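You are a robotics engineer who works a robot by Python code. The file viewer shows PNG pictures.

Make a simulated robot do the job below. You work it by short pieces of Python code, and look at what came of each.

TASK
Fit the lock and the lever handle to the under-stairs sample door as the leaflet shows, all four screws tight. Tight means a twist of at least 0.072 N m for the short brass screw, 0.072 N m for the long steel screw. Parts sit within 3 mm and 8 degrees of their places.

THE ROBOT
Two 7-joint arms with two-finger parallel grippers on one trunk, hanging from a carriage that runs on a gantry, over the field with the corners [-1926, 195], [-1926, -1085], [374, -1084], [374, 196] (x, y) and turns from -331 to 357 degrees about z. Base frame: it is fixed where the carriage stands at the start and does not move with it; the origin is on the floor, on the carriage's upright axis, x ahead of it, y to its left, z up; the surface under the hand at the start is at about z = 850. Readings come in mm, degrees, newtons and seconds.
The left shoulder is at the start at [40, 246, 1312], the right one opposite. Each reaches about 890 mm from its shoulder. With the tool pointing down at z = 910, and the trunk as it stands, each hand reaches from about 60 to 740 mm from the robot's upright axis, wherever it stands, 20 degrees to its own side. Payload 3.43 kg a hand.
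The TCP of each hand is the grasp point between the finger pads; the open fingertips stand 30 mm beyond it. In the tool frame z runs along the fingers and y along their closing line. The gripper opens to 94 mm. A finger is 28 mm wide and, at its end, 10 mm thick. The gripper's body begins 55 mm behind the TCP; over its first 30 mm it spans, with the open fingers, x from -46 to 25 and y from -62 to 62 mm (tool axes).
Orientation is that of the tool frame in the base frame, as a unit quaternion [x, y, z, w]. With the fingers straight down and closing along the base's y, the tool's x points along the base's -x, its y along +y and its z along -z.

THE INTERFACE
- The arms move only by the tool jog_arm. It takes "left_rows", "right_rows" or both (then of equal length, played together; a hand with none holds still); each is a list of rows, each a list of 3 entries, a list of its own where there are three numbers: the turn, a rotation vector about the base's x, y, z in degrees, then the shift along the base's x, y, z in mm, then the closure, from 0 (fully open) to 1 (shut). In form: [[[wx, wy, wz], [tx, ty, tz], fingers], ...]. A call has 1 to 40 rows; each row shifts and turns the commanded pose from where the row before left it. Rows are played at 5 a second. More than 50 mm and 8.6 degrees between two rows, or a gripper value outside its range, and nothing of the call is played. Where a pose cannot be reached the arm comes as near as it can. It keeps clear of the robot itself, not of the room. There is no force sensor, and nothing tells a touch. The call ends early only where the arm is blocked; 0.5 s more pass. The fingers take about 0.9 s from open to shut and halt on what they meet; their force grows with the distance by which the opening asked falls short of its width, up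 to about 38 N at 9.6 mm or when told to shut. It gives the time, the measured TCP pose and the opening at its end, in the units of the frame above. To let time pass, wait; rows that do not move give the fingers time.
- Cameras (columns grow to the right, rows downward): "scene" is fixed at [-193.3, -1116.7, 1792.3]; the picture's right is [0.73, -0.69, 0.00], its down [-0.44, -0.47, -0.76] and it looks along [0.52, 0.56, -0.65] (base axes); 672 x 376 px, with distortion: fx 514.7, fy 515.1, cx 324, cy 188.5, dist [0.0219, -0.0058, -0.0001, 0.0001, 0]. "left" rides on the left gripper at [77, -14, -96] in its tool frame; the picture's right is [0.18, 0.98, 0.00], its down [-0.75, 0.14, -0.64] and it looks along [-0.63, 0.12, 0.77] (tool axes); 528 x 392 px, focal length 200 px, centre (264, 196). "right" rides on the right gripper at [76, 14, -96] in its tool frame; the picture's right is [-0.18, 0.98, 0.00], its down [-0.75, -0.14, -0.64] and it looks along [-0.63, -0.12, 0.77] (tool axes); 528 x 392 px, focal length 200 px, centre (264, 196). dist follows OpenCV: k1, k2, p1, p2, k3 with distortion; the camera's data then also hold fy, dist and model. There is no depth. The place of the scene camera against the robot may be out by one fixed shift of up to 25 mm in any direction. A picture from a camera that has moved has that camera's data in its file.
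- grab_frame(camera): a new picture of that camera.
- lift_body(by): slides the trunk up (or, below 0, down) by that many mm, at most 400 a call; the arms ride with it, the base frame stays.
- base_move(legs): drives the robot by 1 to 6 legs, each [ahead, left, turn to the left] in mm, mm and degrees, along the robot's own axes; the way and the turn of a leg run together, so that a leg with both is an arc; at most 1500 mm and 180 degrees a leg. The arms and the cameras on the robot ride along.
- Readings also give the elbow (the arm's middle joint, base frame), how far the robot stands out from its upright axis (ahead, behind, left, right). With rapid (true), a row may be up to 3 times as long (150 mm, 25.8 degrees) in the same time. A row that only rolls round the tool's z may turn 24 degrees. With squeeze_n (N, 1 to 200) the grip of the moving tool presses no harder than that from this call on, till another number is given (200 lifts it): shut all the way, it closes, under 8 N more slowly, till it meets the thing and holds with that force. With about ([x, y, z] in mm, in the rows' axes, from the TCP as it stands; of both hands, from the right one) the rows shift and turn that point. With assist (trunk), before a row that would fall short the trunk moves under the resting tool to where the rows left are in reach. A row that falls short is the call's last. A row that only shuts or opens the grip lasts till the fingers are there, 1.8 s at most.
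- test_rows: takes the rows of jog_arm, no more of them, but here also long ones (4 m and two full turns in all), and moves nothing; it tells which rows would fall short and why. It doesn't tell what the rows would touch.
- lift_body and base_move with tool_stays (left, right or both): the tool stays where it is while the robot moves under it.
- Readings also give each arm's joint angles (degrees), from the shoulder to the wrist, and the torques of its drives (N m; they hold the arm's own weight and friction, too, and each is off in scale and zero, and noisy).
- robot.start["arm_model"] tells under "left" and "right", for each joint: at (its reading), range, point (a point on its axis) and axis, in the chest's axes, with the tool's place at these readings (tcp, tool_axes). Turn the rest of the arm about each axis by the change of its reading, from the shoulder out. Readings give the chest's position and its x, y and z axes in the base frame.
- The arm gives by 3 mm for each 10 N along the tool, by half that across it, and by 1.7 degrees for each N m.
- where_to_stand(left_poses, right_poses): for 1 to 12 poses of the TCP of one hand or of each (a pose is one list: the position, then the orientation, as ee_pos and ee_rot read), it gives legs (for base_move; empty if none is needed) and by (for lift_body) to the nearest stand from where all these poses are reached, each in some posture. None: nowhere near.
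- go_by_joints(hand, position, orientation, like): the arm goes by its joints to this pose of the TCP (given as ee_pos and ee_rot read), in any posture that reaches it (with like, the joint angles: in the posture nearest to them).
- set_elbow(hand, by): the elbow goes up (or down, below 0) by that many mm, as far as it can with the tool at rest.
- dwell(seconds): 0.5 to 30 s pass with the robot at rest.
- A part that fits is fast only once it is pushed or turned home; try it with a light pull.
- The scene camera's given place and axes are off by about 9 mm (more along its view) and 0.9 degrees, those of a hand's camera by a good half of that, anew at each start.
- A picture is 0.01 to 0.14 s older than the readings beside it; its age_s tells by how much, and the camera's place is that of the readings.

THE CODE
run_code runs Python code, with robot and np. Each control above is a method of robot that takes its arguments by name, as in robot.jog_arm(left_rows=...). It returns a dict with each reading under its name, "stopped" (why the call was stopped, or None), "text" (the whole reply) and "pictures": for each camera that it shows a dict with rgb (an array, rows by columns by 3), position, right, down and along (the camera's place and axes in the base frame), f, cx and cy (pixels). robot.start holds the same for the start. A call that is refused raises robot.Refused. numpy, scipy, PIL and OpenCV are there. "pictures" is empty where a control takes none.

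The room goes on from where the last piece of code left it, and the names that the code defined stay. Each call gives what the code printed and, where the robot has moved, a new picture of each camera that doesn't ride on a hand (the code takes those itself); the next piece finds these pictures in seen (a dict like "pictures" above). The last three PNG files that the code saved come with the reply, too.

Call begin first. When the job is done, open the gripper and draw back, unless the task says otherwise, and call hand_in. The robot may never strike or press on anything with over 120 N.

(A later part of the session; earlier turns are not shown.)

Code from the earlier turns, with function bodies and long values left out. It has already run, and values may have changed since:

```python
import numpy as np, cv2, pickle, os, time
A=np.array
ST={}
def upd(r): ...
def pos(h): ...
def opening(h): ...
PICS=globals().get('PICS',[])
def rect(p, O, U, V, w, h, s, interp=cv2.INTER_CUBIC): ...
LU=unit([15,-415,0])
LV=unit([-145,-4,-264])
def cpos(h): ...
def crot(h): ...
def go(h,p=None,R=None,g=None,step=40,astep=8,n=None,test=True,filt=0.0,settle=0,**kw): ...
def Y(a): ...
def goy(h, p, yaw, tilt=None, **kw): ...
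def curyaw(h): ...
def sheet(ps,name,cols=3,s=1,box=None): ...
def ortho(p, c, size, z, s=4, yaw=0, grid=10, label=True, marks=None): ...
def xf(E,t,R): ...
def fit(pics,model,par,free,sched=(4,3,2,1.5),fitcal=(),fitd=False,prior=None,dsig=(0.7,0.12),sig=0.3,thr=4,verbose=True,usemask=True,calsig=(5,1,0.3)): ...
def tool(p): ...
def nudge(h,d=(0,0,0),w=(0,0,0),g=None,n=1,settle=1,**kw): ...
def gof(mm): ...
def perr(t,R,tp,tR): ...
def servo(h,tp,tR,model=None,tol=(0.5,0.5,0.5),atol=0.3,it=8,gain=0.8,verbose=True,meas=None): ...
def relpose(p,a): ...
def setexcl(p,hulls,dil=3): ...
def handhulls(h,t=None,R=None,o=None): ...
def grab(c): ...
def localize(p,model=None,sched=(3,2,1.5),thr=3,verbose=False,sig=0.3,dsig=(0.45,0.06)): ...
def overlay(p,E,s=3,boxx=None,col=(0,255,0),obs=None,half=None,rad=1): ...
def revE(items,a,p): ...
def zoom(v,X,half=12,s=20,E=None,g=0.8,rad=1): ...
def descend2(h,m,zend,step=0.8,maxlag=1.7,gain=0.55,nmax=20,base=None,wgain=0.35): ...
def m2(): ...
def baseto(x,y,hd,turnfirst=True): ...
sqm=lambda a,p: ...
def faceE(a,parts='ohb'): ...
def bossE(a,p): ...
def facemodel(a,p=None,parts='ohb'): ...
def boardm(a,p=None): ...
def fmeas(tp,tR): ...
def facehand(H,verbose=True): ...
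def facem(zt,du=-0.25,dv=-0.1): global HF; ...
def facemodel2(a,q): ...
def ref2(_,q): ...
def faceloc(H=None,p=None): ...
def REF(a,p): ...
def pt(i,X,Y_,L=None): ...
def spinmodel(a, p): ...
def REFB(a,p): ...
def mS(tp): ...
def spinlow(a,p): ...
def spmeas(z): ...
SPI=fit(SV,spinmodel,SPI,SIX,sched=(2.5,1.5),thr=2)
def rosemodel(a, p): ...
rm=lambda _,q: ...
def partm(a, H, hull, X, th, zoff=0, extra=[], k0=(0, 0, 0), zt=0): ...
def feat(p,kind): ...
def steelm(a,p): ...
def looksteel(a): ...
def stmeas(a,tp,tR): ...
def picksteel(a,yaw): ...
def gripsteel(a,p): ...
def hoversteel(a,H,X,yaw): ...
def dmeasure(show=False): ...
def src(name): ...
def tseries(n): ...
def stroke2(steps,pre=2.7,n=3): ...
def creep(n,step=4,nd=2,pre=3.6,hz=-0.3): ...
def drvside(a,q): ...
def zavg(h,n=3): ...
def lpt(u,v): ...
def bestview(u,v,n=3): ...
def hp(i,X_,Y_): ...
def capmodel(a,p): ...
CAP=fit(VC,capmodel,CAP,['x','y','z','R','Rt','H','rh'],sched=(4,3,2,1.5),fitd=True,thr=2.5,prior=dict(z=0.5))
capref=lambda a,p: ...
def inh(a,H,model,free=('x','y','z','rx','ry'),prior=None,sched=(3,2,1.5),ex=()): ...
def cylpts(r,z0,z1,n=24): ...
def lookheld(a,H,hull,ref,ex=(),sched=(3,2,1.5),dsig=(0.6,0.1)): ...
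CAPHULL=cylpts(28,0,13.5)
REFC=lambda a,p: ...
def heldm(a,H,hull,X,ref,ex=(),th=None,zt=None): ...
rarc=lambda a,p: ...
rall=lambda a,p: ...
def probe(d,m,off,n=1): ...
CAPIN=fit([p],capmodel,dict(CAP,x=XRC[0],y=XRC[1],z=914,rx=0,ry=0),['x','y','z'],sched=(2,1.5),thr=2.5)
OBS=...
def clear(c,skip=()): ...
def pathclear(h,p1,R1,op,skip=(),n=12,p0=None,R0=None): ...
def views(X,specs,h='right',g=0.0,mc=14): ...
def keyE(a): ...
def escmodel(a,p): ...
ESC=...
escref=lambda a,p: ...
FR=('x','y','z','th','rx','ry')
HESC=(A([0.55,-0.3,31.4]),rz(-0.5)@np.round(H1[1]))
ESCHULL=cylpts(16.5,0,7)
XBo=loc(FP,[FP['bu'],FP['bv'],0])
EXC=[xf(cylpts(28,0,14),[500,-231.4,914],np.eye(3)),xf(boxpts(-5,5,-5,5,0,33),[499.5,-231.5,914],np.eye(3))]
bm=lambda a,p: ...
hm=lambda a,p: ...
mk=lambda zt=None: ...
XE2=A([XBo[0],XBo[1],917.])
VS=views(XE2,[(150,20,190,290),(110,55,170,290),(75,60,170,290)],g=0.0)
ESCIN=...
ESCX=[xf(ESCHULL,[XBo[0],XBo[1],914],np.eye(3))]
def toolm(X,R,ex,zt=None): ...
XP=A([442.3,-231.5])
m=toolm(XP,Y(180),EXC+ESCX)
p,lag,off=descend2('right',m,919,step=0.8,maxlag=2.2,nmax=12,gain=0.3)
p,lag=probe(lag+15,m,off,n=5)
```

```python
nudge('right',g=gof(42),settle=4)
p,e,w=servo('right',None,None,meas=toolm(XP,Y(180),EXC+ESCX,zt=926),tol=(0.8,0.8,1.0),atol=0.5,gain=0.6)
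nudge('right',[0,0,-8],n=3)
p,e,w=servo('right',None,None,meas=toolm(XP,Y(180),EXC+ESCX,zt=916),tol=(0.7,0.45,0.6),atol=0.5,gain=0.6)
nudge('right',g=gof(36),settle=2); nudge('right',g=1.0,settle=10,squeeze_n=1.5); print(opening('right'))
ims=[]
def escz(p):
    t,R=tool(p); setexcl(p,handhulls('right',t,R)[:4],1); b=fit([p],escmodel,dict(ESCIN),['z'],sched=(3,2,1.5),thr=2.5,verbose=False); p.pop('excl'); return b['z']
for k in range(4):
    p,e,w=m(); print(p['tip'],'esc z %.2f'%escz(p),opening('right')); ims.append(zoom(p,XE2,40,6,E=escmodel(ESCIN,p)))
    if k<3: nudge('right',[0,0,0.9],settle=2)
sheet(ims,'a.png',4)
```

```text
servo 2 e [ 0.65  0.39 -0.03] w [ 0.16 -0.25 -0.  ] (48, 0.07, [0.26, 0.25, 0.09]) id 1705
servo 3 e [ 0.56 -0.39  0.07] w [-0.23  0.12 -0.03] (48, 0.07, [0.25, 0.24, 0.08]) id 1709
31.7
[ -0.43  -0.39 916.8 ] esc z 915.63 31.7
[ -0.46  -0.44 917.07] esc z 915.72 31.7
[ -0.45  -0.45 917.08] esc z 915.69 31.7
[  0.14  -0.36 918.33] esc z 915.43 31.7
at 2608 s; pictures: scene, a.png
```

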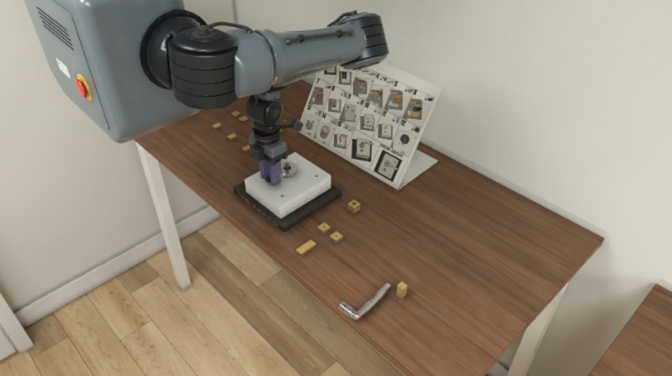

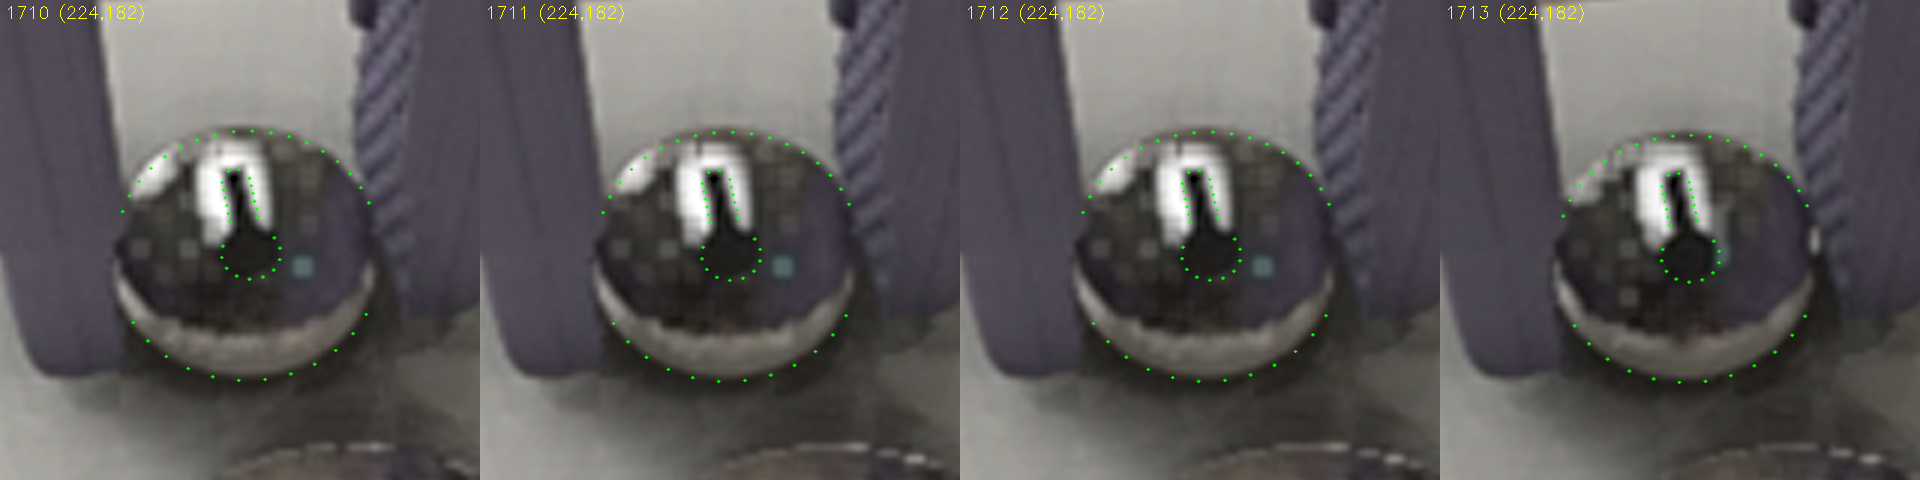

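```python
for k in range(2):
    nudge('right',[0,0,0.9],settle=2); p,e,w=m(); print(p['tip'],'esc z %.2f'%escz(p),opening('right'))
nudge('right',g=gof(42),settle=6); print(opening('right'))
nudge('right',[0,0,45],n=6,settle=1,squeeze_n=200); p,e,w=m(); print(p['tip'],'esc z %.2f'%escz(p))
ESC2=fit([p]+VS[:0],escmodel,dict(ESCIN),['x','y','th'],sched=(2,1.5),thr=2.5)
# the cover: fingers along y
XPC=A([500.0,-231.3])
go('right',[XPC[0],XPC[1],995],Y(180),gof(68),step=15,settle=3,filt=0.6)
mc=lambda zt=None: toolm(XPC,Y(180),EXC+ESCX,zt=zt)
nudge('right',[0,0,-30],n=5)
p,e,w=servo('right',None,None,meas=mc(933),tol=(0.8,0.8,1.2),atol=0.5,gain=0.6)
nudge('right',[0,0,-14],n=4)
p,e,w=servo('right',None,None,meas=mc(917.5),tol=(0.7,0.45,0.8),atol=0.5,gain=0.6)
nudge('right',g=gof(59),settle=2); nudge('right',g=1.0,settle=10,squeeze_n=2); print(opening('right'))
def capz(p):
    t,R=tool(p); setexcl(p,handhulls('right',t,R)[:4]+EXC[1:],1); b=fit([p],capmodel,dict(CAPIN,z=914),['z'],sched=(3,2,1.5),thr=2.5,verbose=False); p.pop('excl'); return b['z']
ims=[]
for k in range(6):
    p,e,w=mc()(); print(p['tip'],'cover z %.2f'%capz(p),opening('right')); ims.append(zoom(p,[500,-231,921],50,4,E=capmodel(dict(CAPIN,z=914),p)))
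    if k<5: nudge('right',[0,0,0.9],settle=2)
sheet([ims[0],ims[2],ims[4],ims[5]],'a.png',4)
```

```text
[  0.84   1.03 921.12] esc z 915.81 23.3
[  0.42   0.77 921.03] esc z 916.15 10.3
42.3
[  0.88   0.23 966.01] esc z 915.92
n 54 med|r| 0.24 x=441.85(0.07) y=-231.75(0.07) th=0.75(1.12)
servo 1 e [ 0.67 -0.33  0.07] w [ 0.03  0.01 -0.05] (54, 0.08, [0.19, 0.26, 0.12]) id 1718
servo 1 e [0.09 0.08 0.6 ] w [-0.   -0.03 -0.15] (52, 0.13, [0.17, 0.25, 0.11]) id 1720
54.4
[ -0.07  -0.05 917.73] cover z 914.55 54.4
[ -0.06  -0.12 918.61] cover z 915.41 54.4
[ -0.03  -0.02 919.44] cover z 916.30 54.4
[  0.02  -0.19 920.38] cover z 917.25 54.4
[  0.02  -0.14 921.15] cover z 918.06 54.4
[  0.05   0.04 921.72] cover z 915.15 54.4
at 2629 s; pictures: scene, a.png
```

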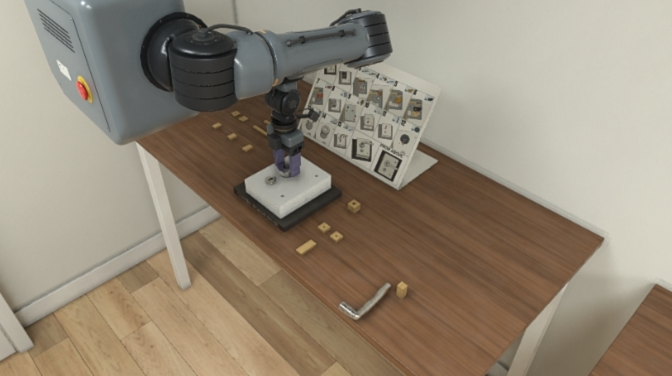

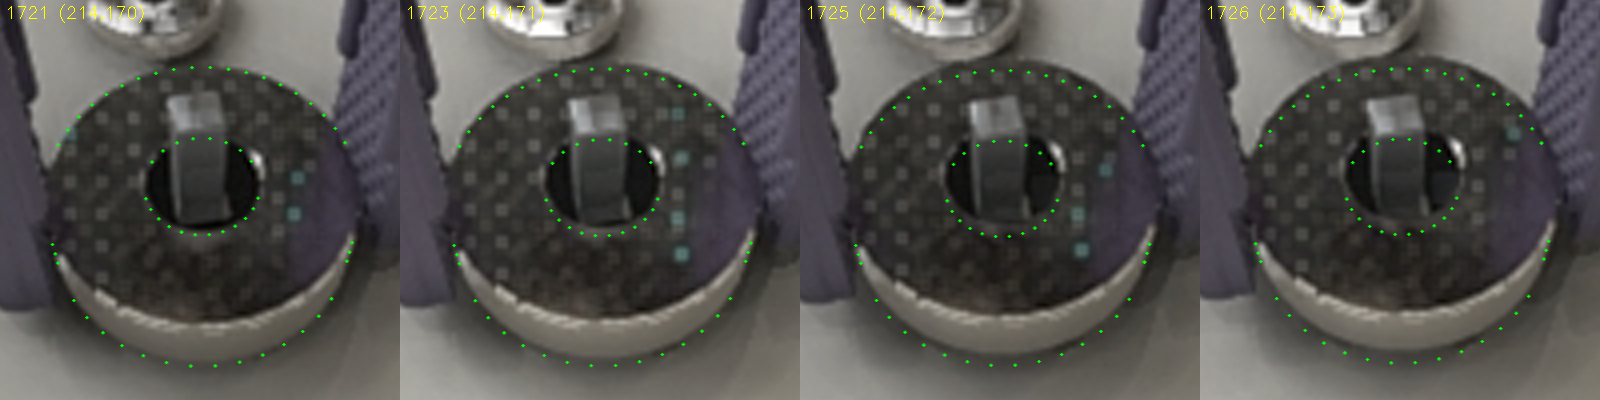

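```python
nudge('right',g=1.0,settle=4,squeeze_n=200); print(opening('right'))
p,e,w=mc()(); HC0=relpose(p,dict(CAPIN,z=918.5,x=500,y=-231.3))
def capm2(a,p): return revE([('far',a['Rt'],a['H'],75,20),('near',a['R'],0,60,14),('near',a['rh'],a['H'],80,12),('side',a['R'],2,a['R'],a['H']-3,3)],a,p)
p2,b2_,H2=inh(CAP,(A([0,-0.25,33.2]),HC0[1]),capm2,prior=dict(z=0.6,rx=0.7,ry=0.7),ex=EXC[1:])
nudge('right',[0,0,5],n=3)
p3,b3_,H3=inh(CAP,H2,capm2,prior=dict(z=0.6,rx=0.7,ry=0.7),ex=EXC[1:])
sheet([overlay(p2,capm2(b2_,p2),5,(180,150,350,290)),overlay(p3,capm2(b3_,p3),5,(180,150,350,290))],'a.png',2)
```

```text
54.3
n 40 med|r| 0.12 x=500.08(0.16) y=-230.87(0.08) z=917.80(0.25) rx=-0.22(0.38) ry=-0.09(0.43)
H [-0.78 -0.32 33.97] axis [ 0.03 -0.4 ] x [ 1.   -0.01  0.  ]
n 40 med|r| 0.16 x=500.53(0.16) y=-231.97(0.08) z=922.75(0.25) rx=0.12(0.38) ry=0.03(0.42)
H [-0.92 -0.38 34.24] axis [ 0.25 -0.25] x [ 1.   -0.01  0.  ]
at 2631 s; pictures: scene, a.png
```

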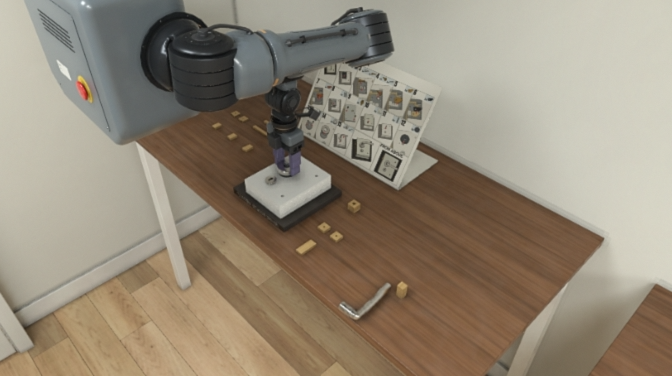

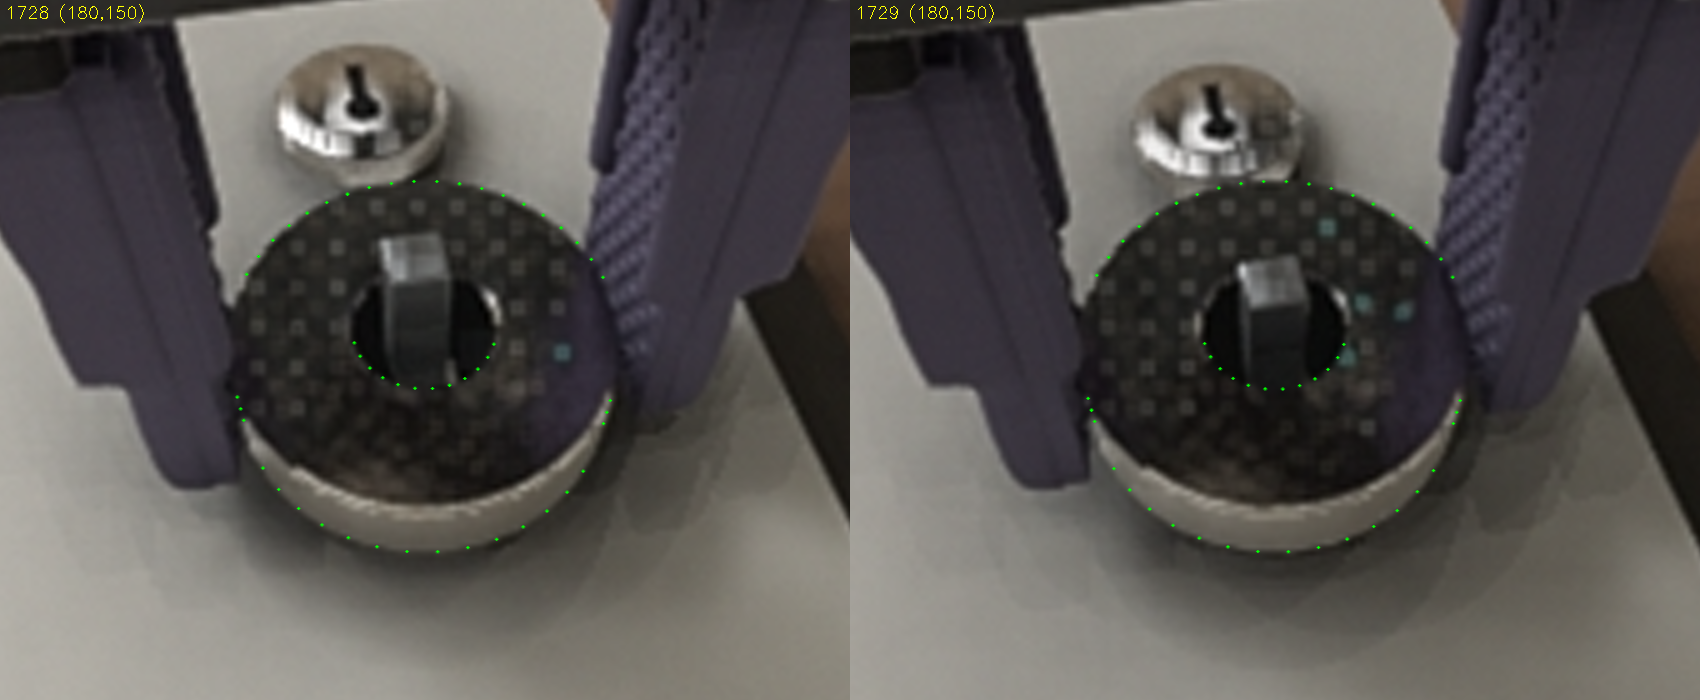

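```python
HCAP=(A([-0.45,-0.33,33.5]),np.round(H3[1]))
XRC=A([499.45,-231.45]); EXS=ESCX+EXC[1:]
p,e,w=servo('right',None,None,meas=heldm(CAP,HCAP,CAPHULL,XRC,REF,EXS,zt=923.5),tol=(0.45,0.45,0.9),atol=0.4,gain=0.6)
m=heldm(CAP,HCAP,CAPHULL,XRC,REF,EXS)
p,lag,off=descend2('right',m,914.6,step=0.7,maxlag=2.2,nmax=18,gain=0.4)
def tq(n=3):
    L=[A(ST['right_joint torques'])]
    for k in range(n): upd(robot.dwell(seconds=0.5)); L.append(A(ST['right_joint torques']))
    return np.mean(L,0)
TB=tq(5)
def probe2(d,m,off,n=1):
    nudge('right',[0,0,d],n=n,maxerr=18); T_=tq(2)-TB; p,e,w=m(); lag=p['z']-cpos('right')[2]-off
    print(p['id'],p['tip'],w[:2],'lag %.1f'%lag,T_[[0,2,3,4]],opening('right')); return p,lag
print(TB)
for k in range(14):
    p,lag=probe2(-1.0,m,off)
    if lag>10.5 or p['z']<912.3: break
p2,b2_,H2=inh(CAP,HCAP,capm2,prior=dict(z=0.6,rx=0.7,ry=0.7),ex=EXC[1:])
```

```text
servo 7 e [-0.12  0.67 -0.17] w [ 0.01 -0.09  0.  ] (56, 0.1, [0.18, 0.26, 0.12]) id 1737
0 1739 tip [ -0.5   -0.07 923.45] w [ 0.02 -0.11] lag 0.5 [18.34  7.97  0.76 -0.2   0.1 ] 54.3
1 1740 tip [ -0.36  -0.06 922.28] w [ 0.09 -0.09] lag -0.2 [18.5   7.75  0.52 -0.03  0.05] 54.3
2 1741 tip [  0.16   0.76 921.22] w [ 0.12 -0.08] lag -0.4 [18.61  7.54  0.97 -0.04  0.04] 54.3
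3 1742 tip [ -0.31   0.03 921.11] w [0.02 0.02] lag 0.2 [18.06  7.72  1.08 -0.07  0.02] 54.3
4 1743 tip [ -0.27   0.01 919.83] w [ 0.16 -0.04] lag -0.3 [18.54  7.73  0.78 -0.1   0.06] 54.3
5 1744 tip [ -0.28  -0.03 918.59] w [ 0.11 -0.05] lag -0.9 [18.3   7.76  0.69 -0.03  0.03] 54.3
6 1745 tip [ -0.3    0.04 918.63] w [ 0.1  -0.03] lag -0.1 [18.67  7.83  0.81 -0.09  0.05] 54.3
7 1746 tip [  0.2   -0.35 918.6 ] w [-0.46  0.24] lag 0.6 [18.52  7.51  0.91 -0.23  0.05] 54.3
8 1747 tip [  0.2   -0.23 918.33] w [-0.04 -0.08] lag 1.0 [18.19  7.64  0.44 -0.3   0.09] 54.3
9 1748 tip [  0.07  -0.2  917.03] w [ 0.05 -0.07] lag 0.4 [18.37  7.62  0.61 -0.12  0.08] 54.3
10 1749 tip [  0.1   -0.18 917.  ] w [ 0.07 -0.04] lag 1.0 [18.11  7.48  0.48 -0.05  0.01] 54.3
11 1750 tip [  0.09   0.35 915.56] w [ 0.04 -0.22] lag 0.3 [18.79  7.78  0.5  -0.03  0.1 ] 54.3
12 1751 tip [  0.15   0.26 914.58] w [-0.07 -0.06] lag 0.0 [18.59  7.65  0.58 -0.01  0.01] 54.3
[18.48 -1.03  7.71  0.56 -0.05  0.08  0.05]
1752 [  0.15   0.26 914.37] [-0.09  0.  ] lag 0.8 [-0.5  -0.58 -0.25  0.1 ] 54.3
1753 [ -0.55   0.04 914.34] [ 0.03 -0.2 ] lag 1.8 [-0.75 -0.85 -1.24  0.31] 54.3
1754 [ -0.56   0.02 914.34] [ 0.01 -0.2 ] lag 2.8 [-0.82 -1.59 -1.25 -0.08] 54.3
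1755 [ -0.55   0.02 914.33] [ 0.03 -0.19] lag 3.8 [-1.87 -1.68 -0.85  0.21] 54.3
1756 [ -0.56   0.02 914.32] [ 0.03 -0.2 ] lag 4.7 [-2.55 -2.27 -1.18  0.34] 54.3
1757 [ -0.55   0.02 914.29] [ 0.07 -0.21] lag 5.7 [-3.9  -3.31 -2.04  0.52] 54.3
1758 [ -0.53   0.02 914.13] [ 0.11 -0.24] lag 6.5 [-4.23 -3.78 -2.15  0.62] 54.3
1759 [ -0.31  -0.01 912.91] [ 0.03 -0.09] lag 6.3 [-3.7  -3.24 -2.27  0.96] 53.7
1760 [ -0.19   0.01 912.41] [ 0.02 -0.06] lag 6.8 [-4.03 -3.23 -2.48  0.94] 53.7
1761 [  0.03   0.03 911.27] [-0.09 -0.08] lag 6.7 [-4.66 -3.9  -2.01  0.65] 53.9
n 39 med|r| 0.16 x=499.20(0.18) y=-230.88(0.08) z=913.55(0.26) rx=0.08(0.37) ry=0.10(0.42)
H [-1.94 -0.47 31.85] axis [ 0.   -0.01] x [1. 0. 0.]
at 2660 s; pictures: scene
```

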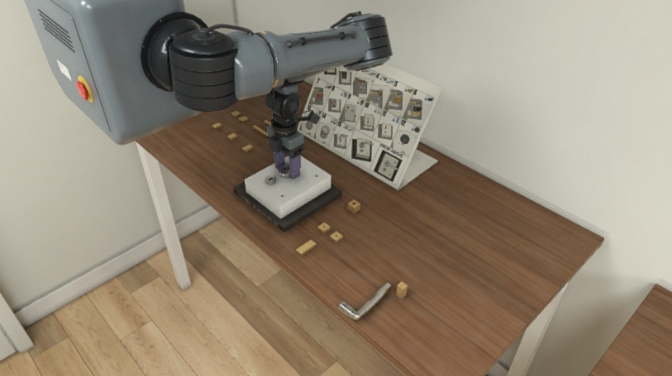

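```python
p,lag=probe2(lag-1.5,m,off,n=3); z0=p['z']
for k in range(9):
    p,lag=probe2(0.5,m,off)
    if p['z']>z0+0.7 or lag<-1.9: break
p2,b2_,H2=inh(CAP,H2,capm2,prior=dict(z=0.6,rx=0.7,ry=0.7),ex=EXC[1:])
```

```text
1763 [  0.07  -0.02 911.3 ] [-0.12  0.05] lag 1.5 [-3.03 -1.84  0.33  0.17] 53.9
1764 [  0.03  -0.04 911.33] [-0.11  0.01] lag 1.1 [-1.56 -1.18 -0.35  0.14] 53.9
1765 [  0.02  -0.05 911.34] [-0.11  0.02] lag 0.6 [-1.04 -0.65 -0.18  0.02] 53.9
1766 [  0.    -0.06 911.34] [-0.11  0.03] lag 0.1 [-1.01 -0.78 -0.13  0.06] 53.9
1767 [ -0.03  -0.09 911.37] [-0.1   0.06] lag -0.4 [-0.22 -0.12  0.29 -0.07] 53.9
1768 [  0.12   0.21 911.49] [-0.12  0.06] lag -0.8 [-0.07 -0.05  0.25 -0.  ] 53.9
1769 [  0.11   0.12 912.34] [-0.19  0.14] lag -0.4 [ 0.13  0.04  0.23 -0.06] 53.9
n 39 med|r| 0.12 x=499.44(0.17) y=-231.32(0.08) z=915.19(0.25) rx=-0.02(0.37) ry=-0.21(0.42)
H [-1.66 -0.4  31.43] axis [-0.05 -0.19] x [ 1. -0. -0.]
at 2671 s; pictures: scene
```

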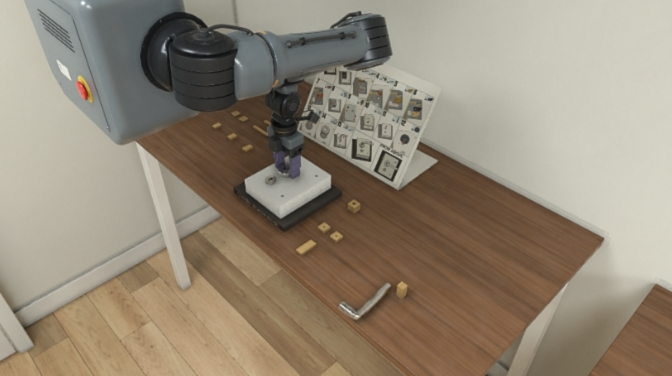

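```python
p,lag=probe2(-2.5,m,off,n=2)
nudge('right',g=gof(58),settle=4); nudge('right',g=gof(66),settle=2)
nudge('right',[0,0,22],n=5,settle=1); nudge('right',g=gof(22),settle=5)
XPC=A([499.5,-231.4])
p,e,w=servo('right',None,None,meas=toolm(XPC,Y(180),EXC+ESCX,zt=931.5),tol=(0.7,0.7,1.0),atol=0.4,gain=0.6)
mt=toolm(XPC,Y(180),EXC+ESCX)
TB=tq(4)
p,lag,off=descend2('right',mt,925,step=0.7,maxlag=2.2,nmax=12,gain=0.25)
for k in range(14):
    p,lag=probe2(-1.0,mt,off)
    if lag>14: break
p,lag=probe2(lag-1,mt,off,n=5)
p,lag=probe2(12,mt,off,n=3)
```

```text
1771 [  0.11   0.2  911.22] [-0.1   0.06] lag 1.0 [-0.79 -0.67 -0.26 -0.06] 53.9
servo 1 e [ 0.33 -0.49 -0.06] w [-0.09  0.04  0.14] (68, 0.09, [0.17, 0.25, 0.12]) id 1773
0 1775 tip [ -0.02   0.27 930.58] w [-0.12  0.08] lag -0.3 [18.    7.71  0.54 -0.01  0.04] 21.8
1 1776 tip [ -0.58  -0.29 930.51] w [-0.03  0.06] lag 0.5 [18.34  7.45  0.87 -0.04  0.09] 21.8
2 1777 tip [ -0.02   0.5  929.47] w [0.   0.09] lag 0.0 [18.17  7.58  0.55 -0.02  0.03] 21.8
3 1778 tip [ -0.01   0.5  929.44] w [-0.    0.11] lag 0.7 [18.34  7.76  0.56 -0.08  0.08] 21.8
4 1779 tip [  0.17   0.3  928.82] w [-0.11  0.1 ] lag 0.8 [18.63  7.45  0.92 -0.02  0.05] 21.8
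5 1780 tip [  0.16   0.21 927.92] w [-0.1   0.08] lag 0.4 [18.14  7.6   0.43 -0.04  0.03] 21.8
6 1781 tip [  0.    0.3 927.7] w [0.02 0.  ] lag 0.7 [17.93  7.39 -0.06 -0.04  0.08] 21.8
7 1782 tip [  0.02   0.32 927.68] w [ 0.06 -0.02] lag 1.3 [17.32  6.63 -0.16  0.12  0.05] 21.8
8 1783 tip [ -0.01   0.3  927.67] w [ 0.05 -0.02] lag 2.0 [15.9   5.94 -0.85  0.28  0.02] 21.8
9 1784 tip [  0.01   0.31 927.67] w [ 0.06 -0.04] lag 2.7 [15.34  5.39 -1.3   0.36  0.  ] 21.8
1785 [  0.03   0.27 927.65] [-0.02 -0.06] lag 3.6 [-3.01 -3.67 -1.6  -0.1 ] 21.8
1786 [  0.02   0.26 927.64] [-0.02 -0.05] lag 4.6 [-2.89 -3.52 -1.63 -0.13] 21.8
1787 [  0.02   0.27 927.64] [ 0.01 -0.08] lag 5.6 [-3.08 -3.62 -2.49  0.28] 21.8
1788 [  0.04   0.28 927.64] [ 0.02 -0.09] lag 6.6 [-3.69 -4.07 -2.87  0.38] 21.8
1789 [  0.06   0.29 927.63] [ 0.02 -0.11] lag 7.6 [-4.28 -4.66 -3.22  0.47] 21.8
1790 [  0.06   0.27 927.61] [-0.03 -0.06] lag 8.6 [-5.16 -5.63 -2.97  0.25] 21.8
1791 [  0.07   0.28 927.6 ] [-0.02 -0.07] lag 9.6 [-5.83 -6.21 -3.32  0.32] 21.8
1792 [  0.11   0.28 927.58] [-0.01 -0.19] lag 10.6 [-6.44 -6.65 -3.75  0.41] 21.8
1793 [  0.11   0.27 927.58] [-0.01 -0.19] lag 11.6 [-6.96 -7.25 -4.05  0.51] 21.8
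1794 [  0.15   0.27 927.57] [ 0.02 -0.32] lag 12.6 [-7.84 -7.78 -5.25  1.08] 21.8
1795 [  0.16   0.31 927.58] [ 0.07 -0.27] lag 13.6 [-9.03 -7.94 -5.23  1.48] 21.8
1796 [  0.18   0.29 927.57] [ 0.02 -0.34] lag 14.6 [-8.29 -8.3  -5.67  1.19] 21.8
1797 [  0.1    0.18 927.72] [-0.06 -0.13] lag 1.1 [-0.6  -1.09 -1.1  -0.09] 21.8
1798 [  0.55  -1.46 938.75] [-0.06 -0.12] lag 0.2 [-0.2   0.06 -0.03 -0.03] 21.8
at 2709 s; pictures: scene
```

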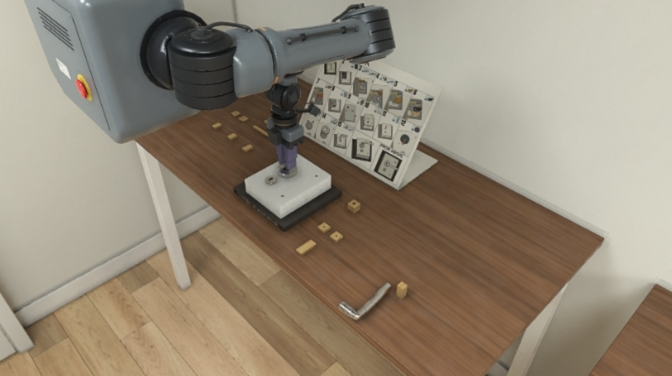

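```python
nudge('right',g=gof(68),settle=5)
p,e,w=servo('right',None,None,meas=mc(933),tol=(0.8,0.8,1.2),atol=0.5,gain=0.6)
nudge('right',[0,0,-14],n=4)
p,e,w=servo('right',None,None,meas=mc(917.0),tol=(0.7,0.45,0.8),atol=0.5,gain=0.6)
CP_=fit([p],capm2,dict(CAPIN,z=914.2),['x','y'],sched=(2,1.5),thr=2.5)
def capz(p):
    t,R=tool(p); setexcl(p,handhulls('right',t,R)[:4]+EXC[1:],1); b=fit([p],capm2,dict(CP_),['z'],sched=(3,2,1.5),thr=2.5,verbose=False); p.pop('excl'); return b['z']
print('open',p['tip'],capz(p))
nudge('right',g=gof(59),settle=2); nudge('right',g=1.0,settle=10,squeeze_n=1.5); print(opening('right'))
for k in range(7):
    p,e,w=mc()(); cz=capz(p); print(p['tip'],'cover z %.2f'%cz,opening('right'))
    if cz>915.6: break
    nudge('right',[0,0,0.6],settle=2)
```

```text
servo 2 e [0.44 0.24 0.21] w [-0.05 -0.1   0.05] (53, 0.07, [0.19, 0.26, 0.12]) id 1801
servo 0 e [ 0.06  0.38 -0.65] w [-0.01 -0.11  0.07] (54, 0.1, [0.16, 0.25, 0.11]) id 1802
n 50 med|r| 0.22 x=498.68(0.05) y=-231.59(0.05)
open [ -0.06  -0.38 917.65] 914.0320808569575
54.6
[ -0.31  -0.5  917.24] cover z 913.75 54.6
[ -0.45  -0.2  918.12] cover z 914.85 54.6
[ -0.46  -0.18 918.14] cover z 914.90 54.6
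[ -0.22   0.25 919.1 ] cover z 915.77 54.6
at 2720 s; pictures: scene
```

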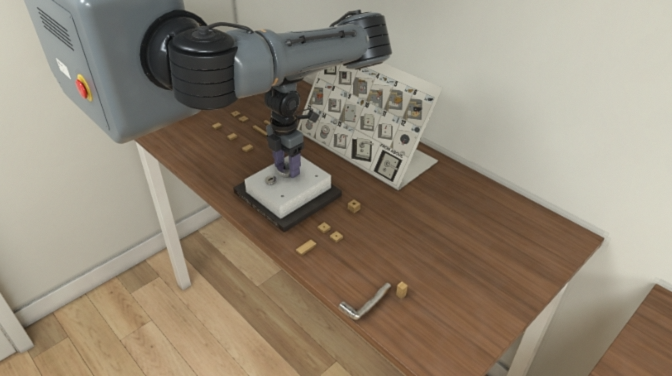

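```python
m=mc(); nudge('right',g=1.0,settle=3,squeeze_n=200); p,e,w=m(); off=p['z']-cpos('right')[2]; TB=tq(5)
for k in range(8):
    p,lag=probe2(-0.9,m,off)
    if lag>2.6: break
for k in range(5):
    nudge('right',w=[0,0,-7],n=2,maxerr=10); T_=tq(3)-TB; print('yaw %.0f'%curyaw('right'),T_[[0,2,3,6]],pos('right'))
m=toolm(XPC,crot('right'),EXC+ESCX); p,e,w=m(); lag=p['z']-cpos('right')[2]-off; z0=p['z']
p,lag=probe2(lag-0.8,m,off)
for k in range(7):
    p,lag=probe2(0.5,m,off)
    if p['z']>z0+0.7 or lag<-1.9: break
ims=[]
for u,v in ((35,250),(100,250),(170,160),(100,160)):
    bv=bestview(u,v)
    if bv: ims.append(rect(PICS[bv[0][1]],lpt(u-45,v-50),LU,LV,90,100,5))
sheet(ims,'a.png',4)
```

```text
1808 [ -0.22   0.23 918.91] [0.31 0.18] lag 0.9 [-0.03 -0.08 -0.03 -0.02] 53.8
1809 [ -0.12   0.08 918.07] [0.26 0.14] lag 0.9 [ 0.24  0.05  0.11 -0.09] 53.8
1810 [ -0.53  -0.33 917.27] [0.22 0.09] lag 1.0 [ 0.5   0.66 -0.92  0.29] 53.8
1811 [ -0.47  -0.47 917.36] [0.04 0.  ] lag 2.0 [-0.15  0.09 -0.97  0.61] 53.8
1812 [ -0.48  -0.47 917.34] [ 0.03 -0.02] lag 2.9 [-0.68 -0.34 -1.43  0.64] 53.8
yaw 173 [-1.68 -0.26 -0.29  0.05] [ 502.3 -231.4  947.9]
yaw 166 [-1.3   1.17  0.15  0.18] [ 500.8 -231.8  946.5]
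yaw 159 [-1.7   1.67  0.35  0.21] [ 500.5 -232.   946.4]
yaw 152 [-1.08  1.28  0.04  0.19] [ 500.4 -232.4  946.6]
yaw 145 [-0.75  1.62 -0.38  0.18] [ 499.9 -232.4  946.5]
1814 [  0.48  -1.41 916.43] [0.17 0.15] lag 0.8 [ 0.03  1.93 -0.1   1.29] 53.5
1815 [  0.45  -1.36 916.48] [0.19 0.15] lag 0.4 [0.57 1.85 0.44 0.66] 53.5
1816 [  0.45  -1.37 916.47] [0.18 0.15] lag -0.1 [0.58 1.96 0.63 0.73] 53.5
1817 [  0.45  -1.37 916.47] [0.18 0.15] lag -0.6 [0.69 1.87 0.62 0.73] 53.5
1818 [  0.47  -1.45 916.52] [0.09 0.1 ] lag -1.1 [1.63 2.47 0.49 0.53] 53.5
1819 [  0.46  -1.43 916.52] [0.1  0.11] lag -1.6 [1.6  2.49 0.57 0.57] 53.5
1820 [  0.46  -1.3  916.49] [0.23 0.14] lag -2.1 [2.13 3.09 0.3  0.85] 53.5
at 2753 s; pictures: scene, a.png
```

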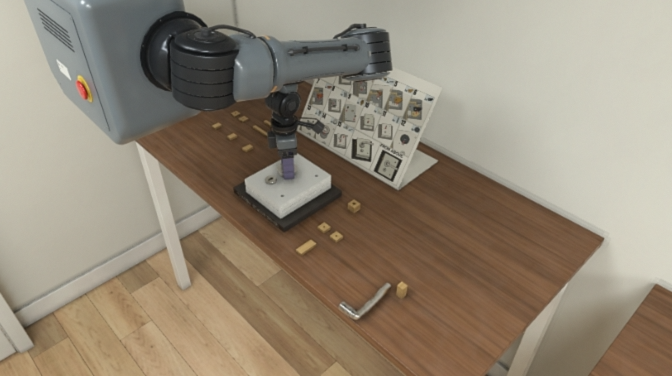

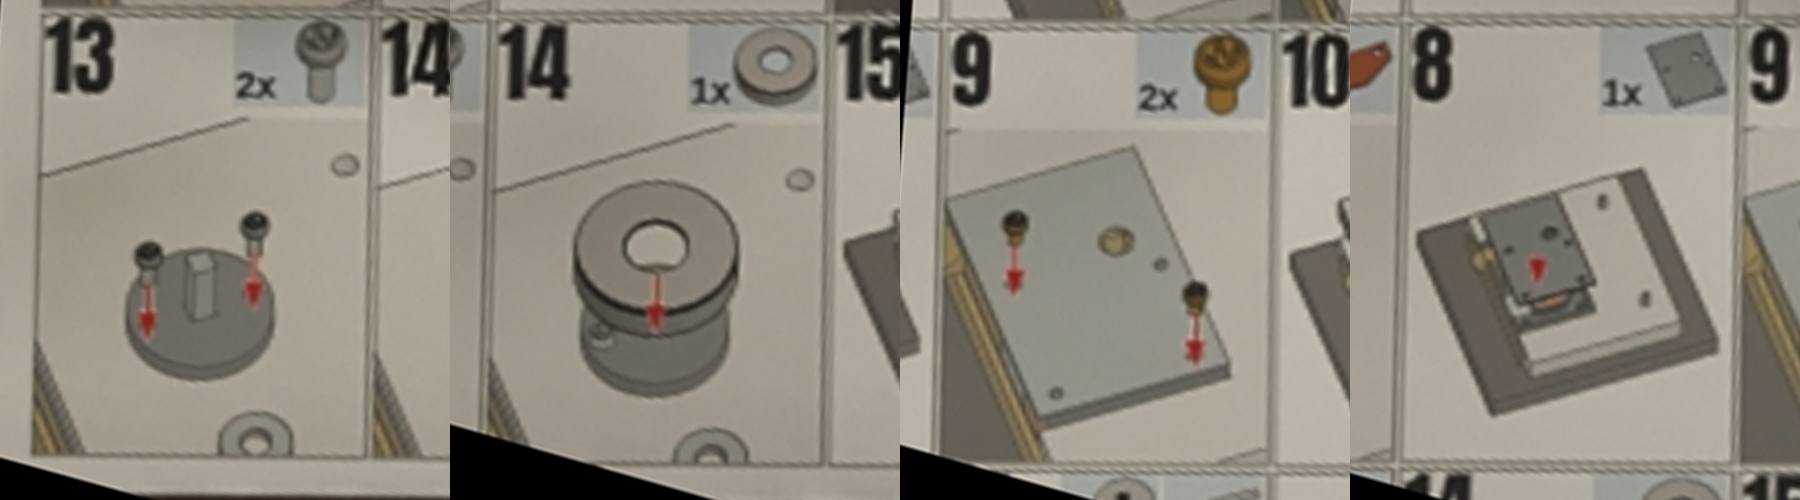

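```python
p,lag=probe2(lag-1.2,m,off,n=2)
nudge('right',g=gof(58),settle=4,maxerr=10); nudge('right',g=gof(62),settle=2)
R145=Y(145); m145=lambda zt=None: toolm(A([499.3,-231.5]),R145,EXC+ESCX,zt=zt)
p,e,w=servo('right',None,None,meas=m145(917.5),tol=(0.5,0.5,0.8),atol=0.5,gain=0.6)
CP_=fit([p],capm2,dict(CAPIN,x=499.3,z=914.2),['x','y'],sched=(2,1.5),thr=2.5)
print('open',p['tip'],capz(p))
nudge('right',g=1.0,settle=10,squeeze_n=1.5); print(opening('right'))
for k in range(7):
    p,e,w=m145()(); cz=capz(p); print(p['tip'],'cover z %.2f'%cz,opening('right'))
    if cz>915.6: break
    nudge('right',[0,0,0.6],settle=2)
```

```text
1821 [  0.44  -1.25 916.49] [0.27 0.13] lag 1.2 [0.11 1.54 0.12 1.13] 53.3
servo 5 e [-0.1   0.49 -0.05] w [-0.26  0.12  0.01] (62, 0.07, [0.17, 0.19, 0.14]) id 1827
n 50 med|r| 0.19 x=498.75(0.05) y=-231.85(0.05)
open [  0.1   -0.49 917.55] 914.1635796523958
54.2
[  0.49  -1.29 917.46] cover z 914.12 54.2
[  0.49  -1.29 917.47] cover z 914.10 54.2
[  0.44  -1.27 917.49] cover z 914.05 54.2
[  0.2   -0.89 918.41] cover z 914.21 54.3
[  0.19  -0.87 918.42] cover z 914.22 54.3
[  0.16  -0.83 918.44] cover z 914.24 54.3
[  0.19   0.18 920.27] cover z 914.36 54.0
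at 2770 s; pictures: scene
```

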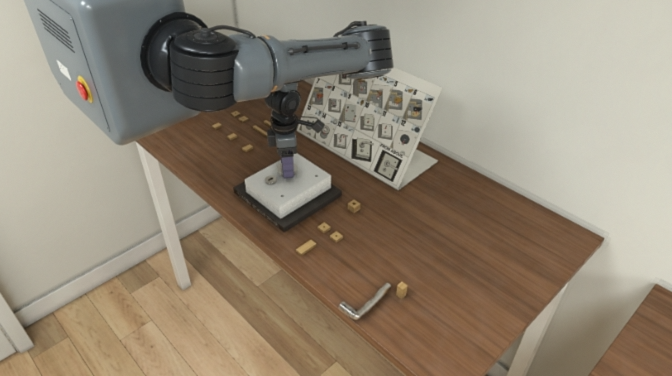

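```python
nudge('right',g=gof(64),settle=6)
nudge('right',[0,0,8],n=2,squeeze_n=200); nudge('right',w=[0,0,35],n=6,settle=2)
def weakpull(X,R,z,op,zfun,sq=2.0,n=8,ex=None):
    mm=lambda zt=None: toolm(X,R,EXC+ESCX,zt=zt)
    p,e,w=servo('right',None,None,meas=mm(z),tol=(0.5,0.35,0.8),atol=0.5,gain=0.6,it=10)
    z0=zfun(p); print('open',p['tip'],'%.2f'%z0); T0=tq(4)
    nudge('right',g=1.0,settle=12,squeeze_n=sq); print(opening('right'))
    for k in range(n):
        T_=tq(2)-T0; p,e,w=mm()(); cz=zfun(p); print(p['tip'],'part z %.2f'%cz,opening('right'),T_[[0,2,3,4]])
        if cz>z0+1.3: return False
        nudge('right',[0,0,0.6],settle=2)
    return True
print(weakpull(A([498.75,-231.6]),Y(180),917.0,64,capz))
```

```text
Traceback (most recent call last):
  File "code289", line 13, in <module>
    print(weakpull(A([498.75,-231.6]),Y(180),917.0,64,capz))
          ~~~~~~~~^^^^^^^^^^^^^^^^^^^^^^^^^^^^^^^^^^^^^^^^^
  File "code289", line 5, in weakpull
    p,e,w=servo('right',None,None,meas=mm(z),tol=(0.5,0.35,0.8),atol=0.5,gain=0.6,it=10)
          ~~~~~^^^^^^^^^^^^^^^^^^^^^^^^^^^^^^^^^^^^^^^^^^^^^^^^^^^^^^^^^^^^^^^^^^^^^^^^^
RuntimeError: servo error too big [ -1.1   -0.16 -13.21] [ 0.14 -0.01 -0.09]
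at 2774 s; pictures: scene
```

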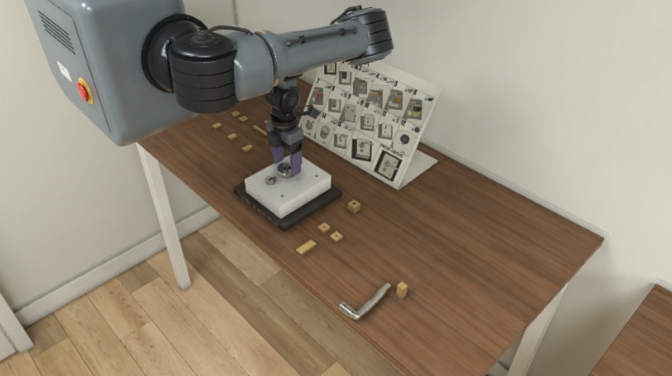

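```python
nudge('right',[-1,0,-11],n=3)
print(weakpull(A([498.75,-231.6]),Y(180),917.0,64,capz))
```

```text
servo 4 e [-0.49 -0.05 -0.55] w [0.11 0.02 0.03] (54, 0.07, [0.16, 0.25, 0.11]) id 1840
open [  0.49   0.05 917.55] 913.66
53.0
[  0.5    0.03 917.51] part z 913.55 53.0 [ 0.04  0.08 -0.07  0.  ]
[  0.5    0.04 917.52] part z 913.50 53.0 [ 0.05  0.03 -0.01  0.01]
[ -0.     0.27 917.98] part z 914.76 53.0 [0.27 0.2  0.1  0.01]
[ -0.     0.27 917.97] part z 914.75 53.0 [ 0.17  0.12 -0.03  0.02]
[ -0.2   -0.37 918.64] part z 915.33 53.0 [-0.06  0.05 -0.04 -0.04]
False
at 2792 s; pictures: scene
```

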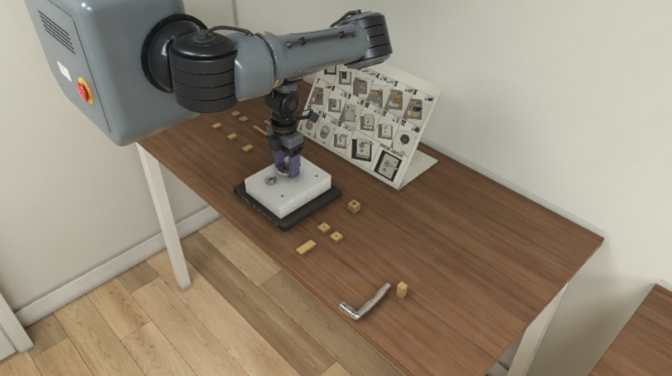

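```python
m=toolm(A([498.9,-231.6]),Y(180),EXC+ESCX); p,e,w=m(); off=p['z']-cpos('right')[2]
for k in range(6):
    p,lag=probe(-0.8,m,off)
    if lag>2.0 or p['z']<916.2: break
nudge('right',g=gof(64),settle=8); print(opening('right'))
nudge('right',[0,0,50],n=7,settle=1,squeeze_n=200); go('right',cpos('right')+[0,0,15],g=0.0,settle=3,filt=0.7)
def locd(v):
    t,R=tool(v); setexcl(v,handhulls('right',t,R)[:4]+EXC+ESCX,1); localize(v,REF,dsig=(0.6,0.1)); v.pop('excl'); return v
XS_=A([499,-231.6,936.])
VS=[locd(v) for v in views(XS_,[(180,10,170,300),(135,25,165,290),(90,25,165,290),(90,55,160,290),(50,40,165,290)],mc=12)]
for v in VS: t,R=tool(v); setexcl(v,handhulls('right',t,R)[:4]+EXC[1:],1)
CAPIN=fit(VS,capm2,dict(CAPIN,x=499,y=-231.6,z=914.1),['x','y','z','rx','ry'],sched=(2,1.5,1.2),thr=2.5)
for v in VS: v.pop('excl')
SPI2=fit(VS,spinmodel,dict(SPI,key=7,z0=2,z1=16,n=6),['x','y','z','th','rx','ry'],sched=(2.5,1.5,1.2),thr=2.5,prior=dict(rx=1,ry=1,z=0.3))
sheet([zoom(v,[499,-231.6,930],42,7,E=np.vstack([capm2(CAPIN,v),spinmodel(SPI2,v)])) for v in VS],'a.png',3)
```

```text
1847 [ -0.25  -0.5  917.54] [0.11 0.01] lag -0.3 [18.55  7.73  0.69 -0.24] 53.0
1848 [ -0.26  -0.46 917.53] [0.13 0.  ] lag 0.5 [18.48  7.77  0.85 -0.1 ] 53.0
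1849 [ -0.27  -0.25 917.55] [ 0.12 -0.  ] lag 1.3 [17.67  7.08  0.5  -0.09] 53.0
1850 [ -0.2   -0.21 916.86] [0.16 0.02] lag 1.4 [17.21  6.94  0.25  0.08] 53.1
1851 [ -0.08  -0.26 916.21] [0.12 0.02] lag 1.6 [17.08  6.91  0.26  0.03] 53.1
1852 [ -0.14  -0.17 915.54] [0.26 0.13] lag 1.7 [16.68  7.14  0.65  0.43] 53.1
64.3
1853 (180, 10, 170, 300) [ 469. -223. 1012.] (48.9, 'spindle') [  88.9    8.9 -114.8  106.9  -65.4    1.6    5.2]
1854 (135, 25, 165, 290) [ 499. -221. 1009.] (44.6, 'spindle') [  80.    22.  -106.3  101.2  -58.7    8.4   31.9]
1855 (90, 25, 165, 290) [ 506. -225. 1009.] (44.6, 'spindle') [  72.7   32.3 -100.8  113.6  -51.5  -14.8   71.1]
1856 (90, 55, 160, 290) [ 506. -257. 1001.] (43.3, 'spindle') [ 58.5  50.5 -99.4 111.4 -21.8   6.7  44.9]
1857 (50, 40, 165, 290) [ 497. -246. 1008.] (43.8, 'spindle') [ 53.4  46.6 -96.6 127.  -21.8 -44.9  77.2]
n 212 med|r| 0.25 x=498.71(0.03) y=-231.67(0.04) z=914.33(0.04) rx=-0.63(0.11) ry=-0.19(0.14)
n 85 med|r| 0.15 x=498.63(0.06) y=-231.89(0.08) z=945.87(0.07) th=3.07(0.70) rx=-0.80(0.50) ry=0.05(0.40)
at 2809 s; pictures: scene, a.png
```

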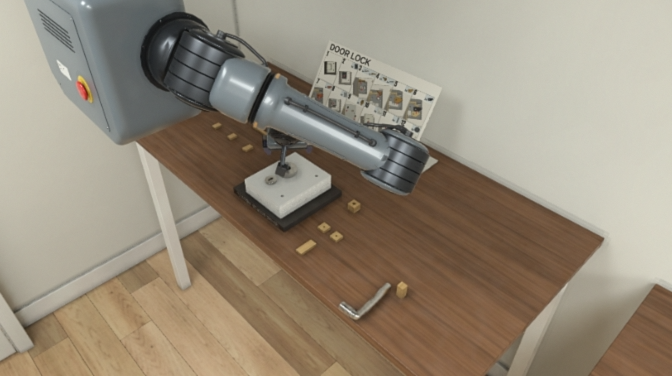

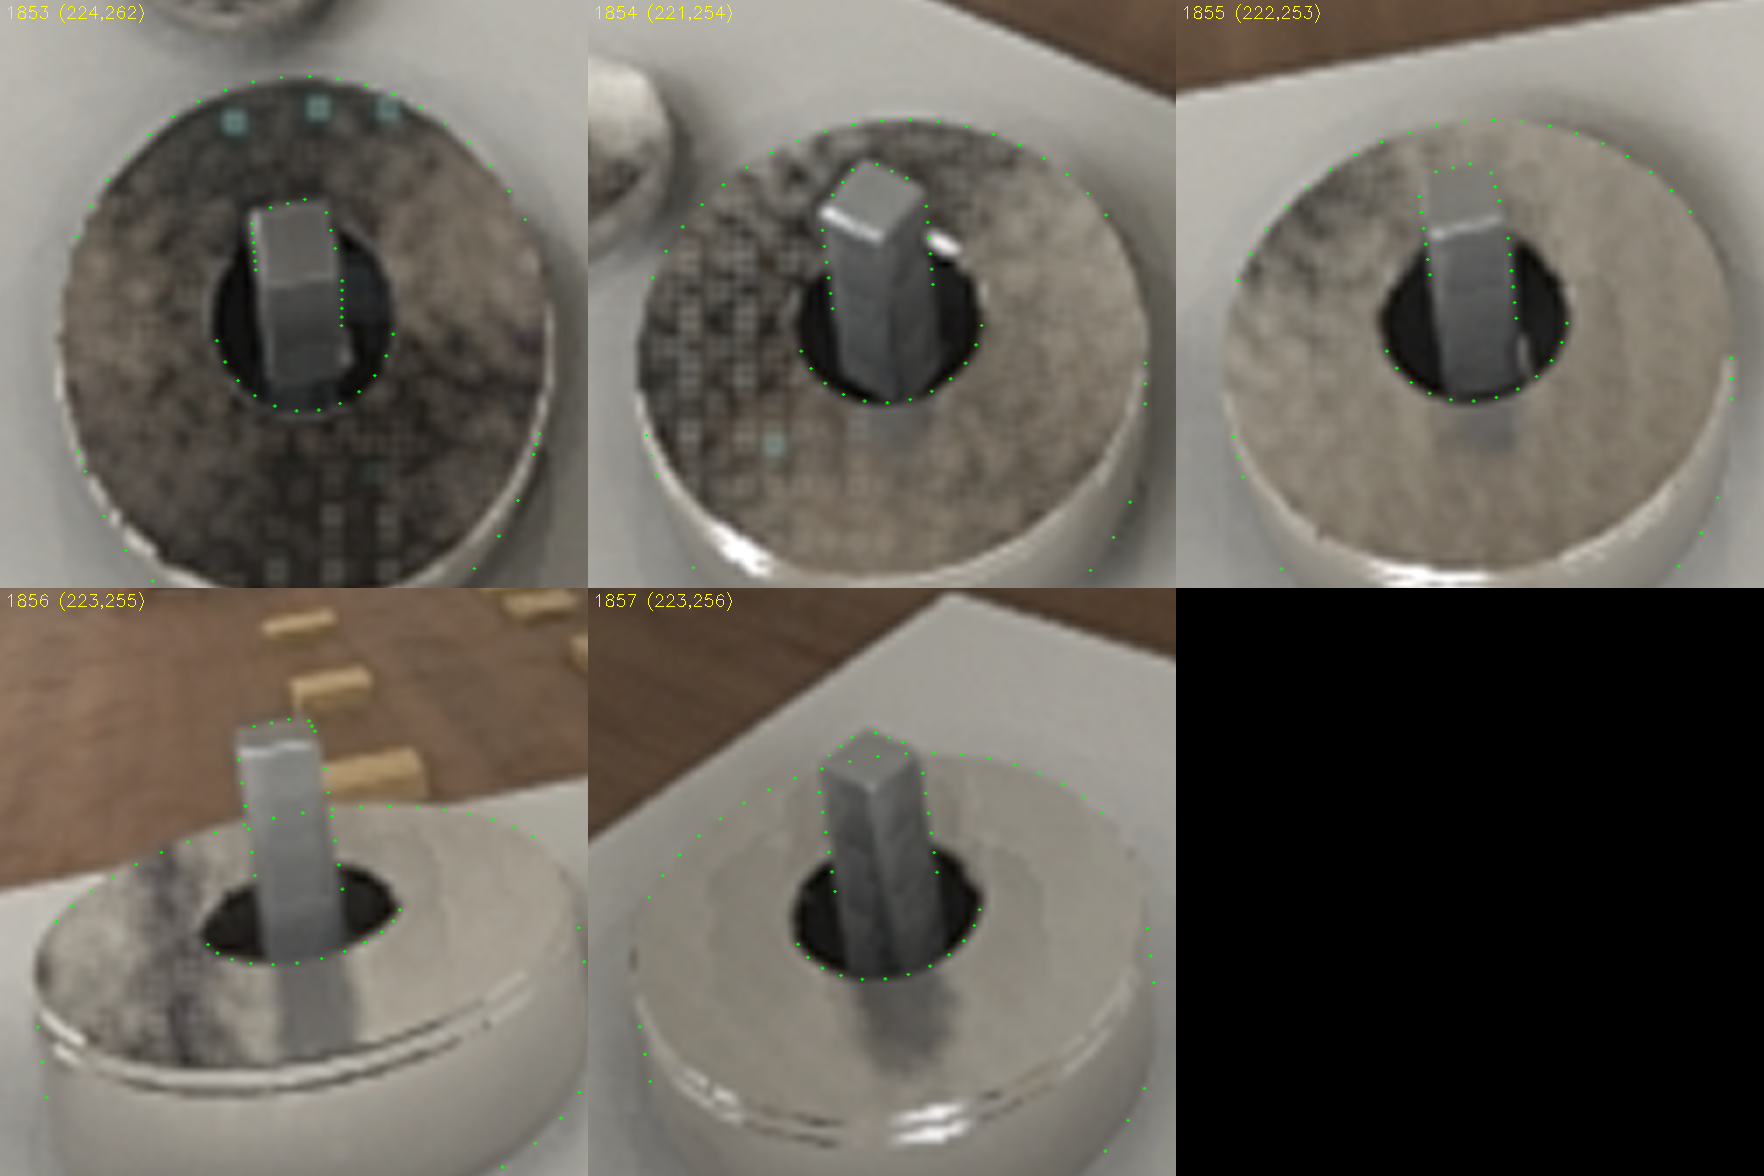

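```python
go('right',[480,-330,1050],Y(90),0.0,step=20,astep=7,filt=0.6)
baseto(130,-430,0)
print(pos('right'),pos('left'))
XH=A([385,-665,862.])
go('right',[400,-660,1030],Y(90),0.0,step=25,filt=0.6)
VH=views(XH,[(90,10,230,290),(180,10,230,290),(235,15,230,290),(135,20,230,290),(50,20,230,290)])
sheet(VH,'b.png',3); sheet([ortho(v,[390,-660],190,860,s=4,grid=20) for v in VH[:2]],'a.png',2)
```

```text
base [130.7, -428.3, 0.4] [130.5, -429.3, 1412.7]
[ 466.4 -544.3 1047.8] [ 413.7  -45.5 1075.1]
1858 (90, 10, 230, 290) [ 390. -666.  990.] (80.6, 'hblock') [  82.4   63.8 -122.1  134.1  -52.5  -23.9   60.1]
1859 (180, 10, 230, 290) [ 386. -660.  990.] (82.5, 'hblock') [  89.1   48.9 -125.8  130.3  -63.2  -13.4  -13.5]
1860 (235, 15, 230, 290) [ 388. -652.  989.] (78.3, 'hblock') [  90.3   32.3 -128.5  128.1  -70.8  -13.4  -51.8]
1861 (135, 20, 230, 290) [ 405. -678.  988.] (76.4, 'hblock') [  84.8   62.1 -121.1  123.4  -56.3   -1.2   11.1]
1862 (50, 20, 230, 290) [ 374. -686.  988.] (75.5, 'hblock') [  68.2   82.3 -119.   139.   -29.2  -33.6   70.4]
at 2828 s; pictures: scene, b.png, a.png
```

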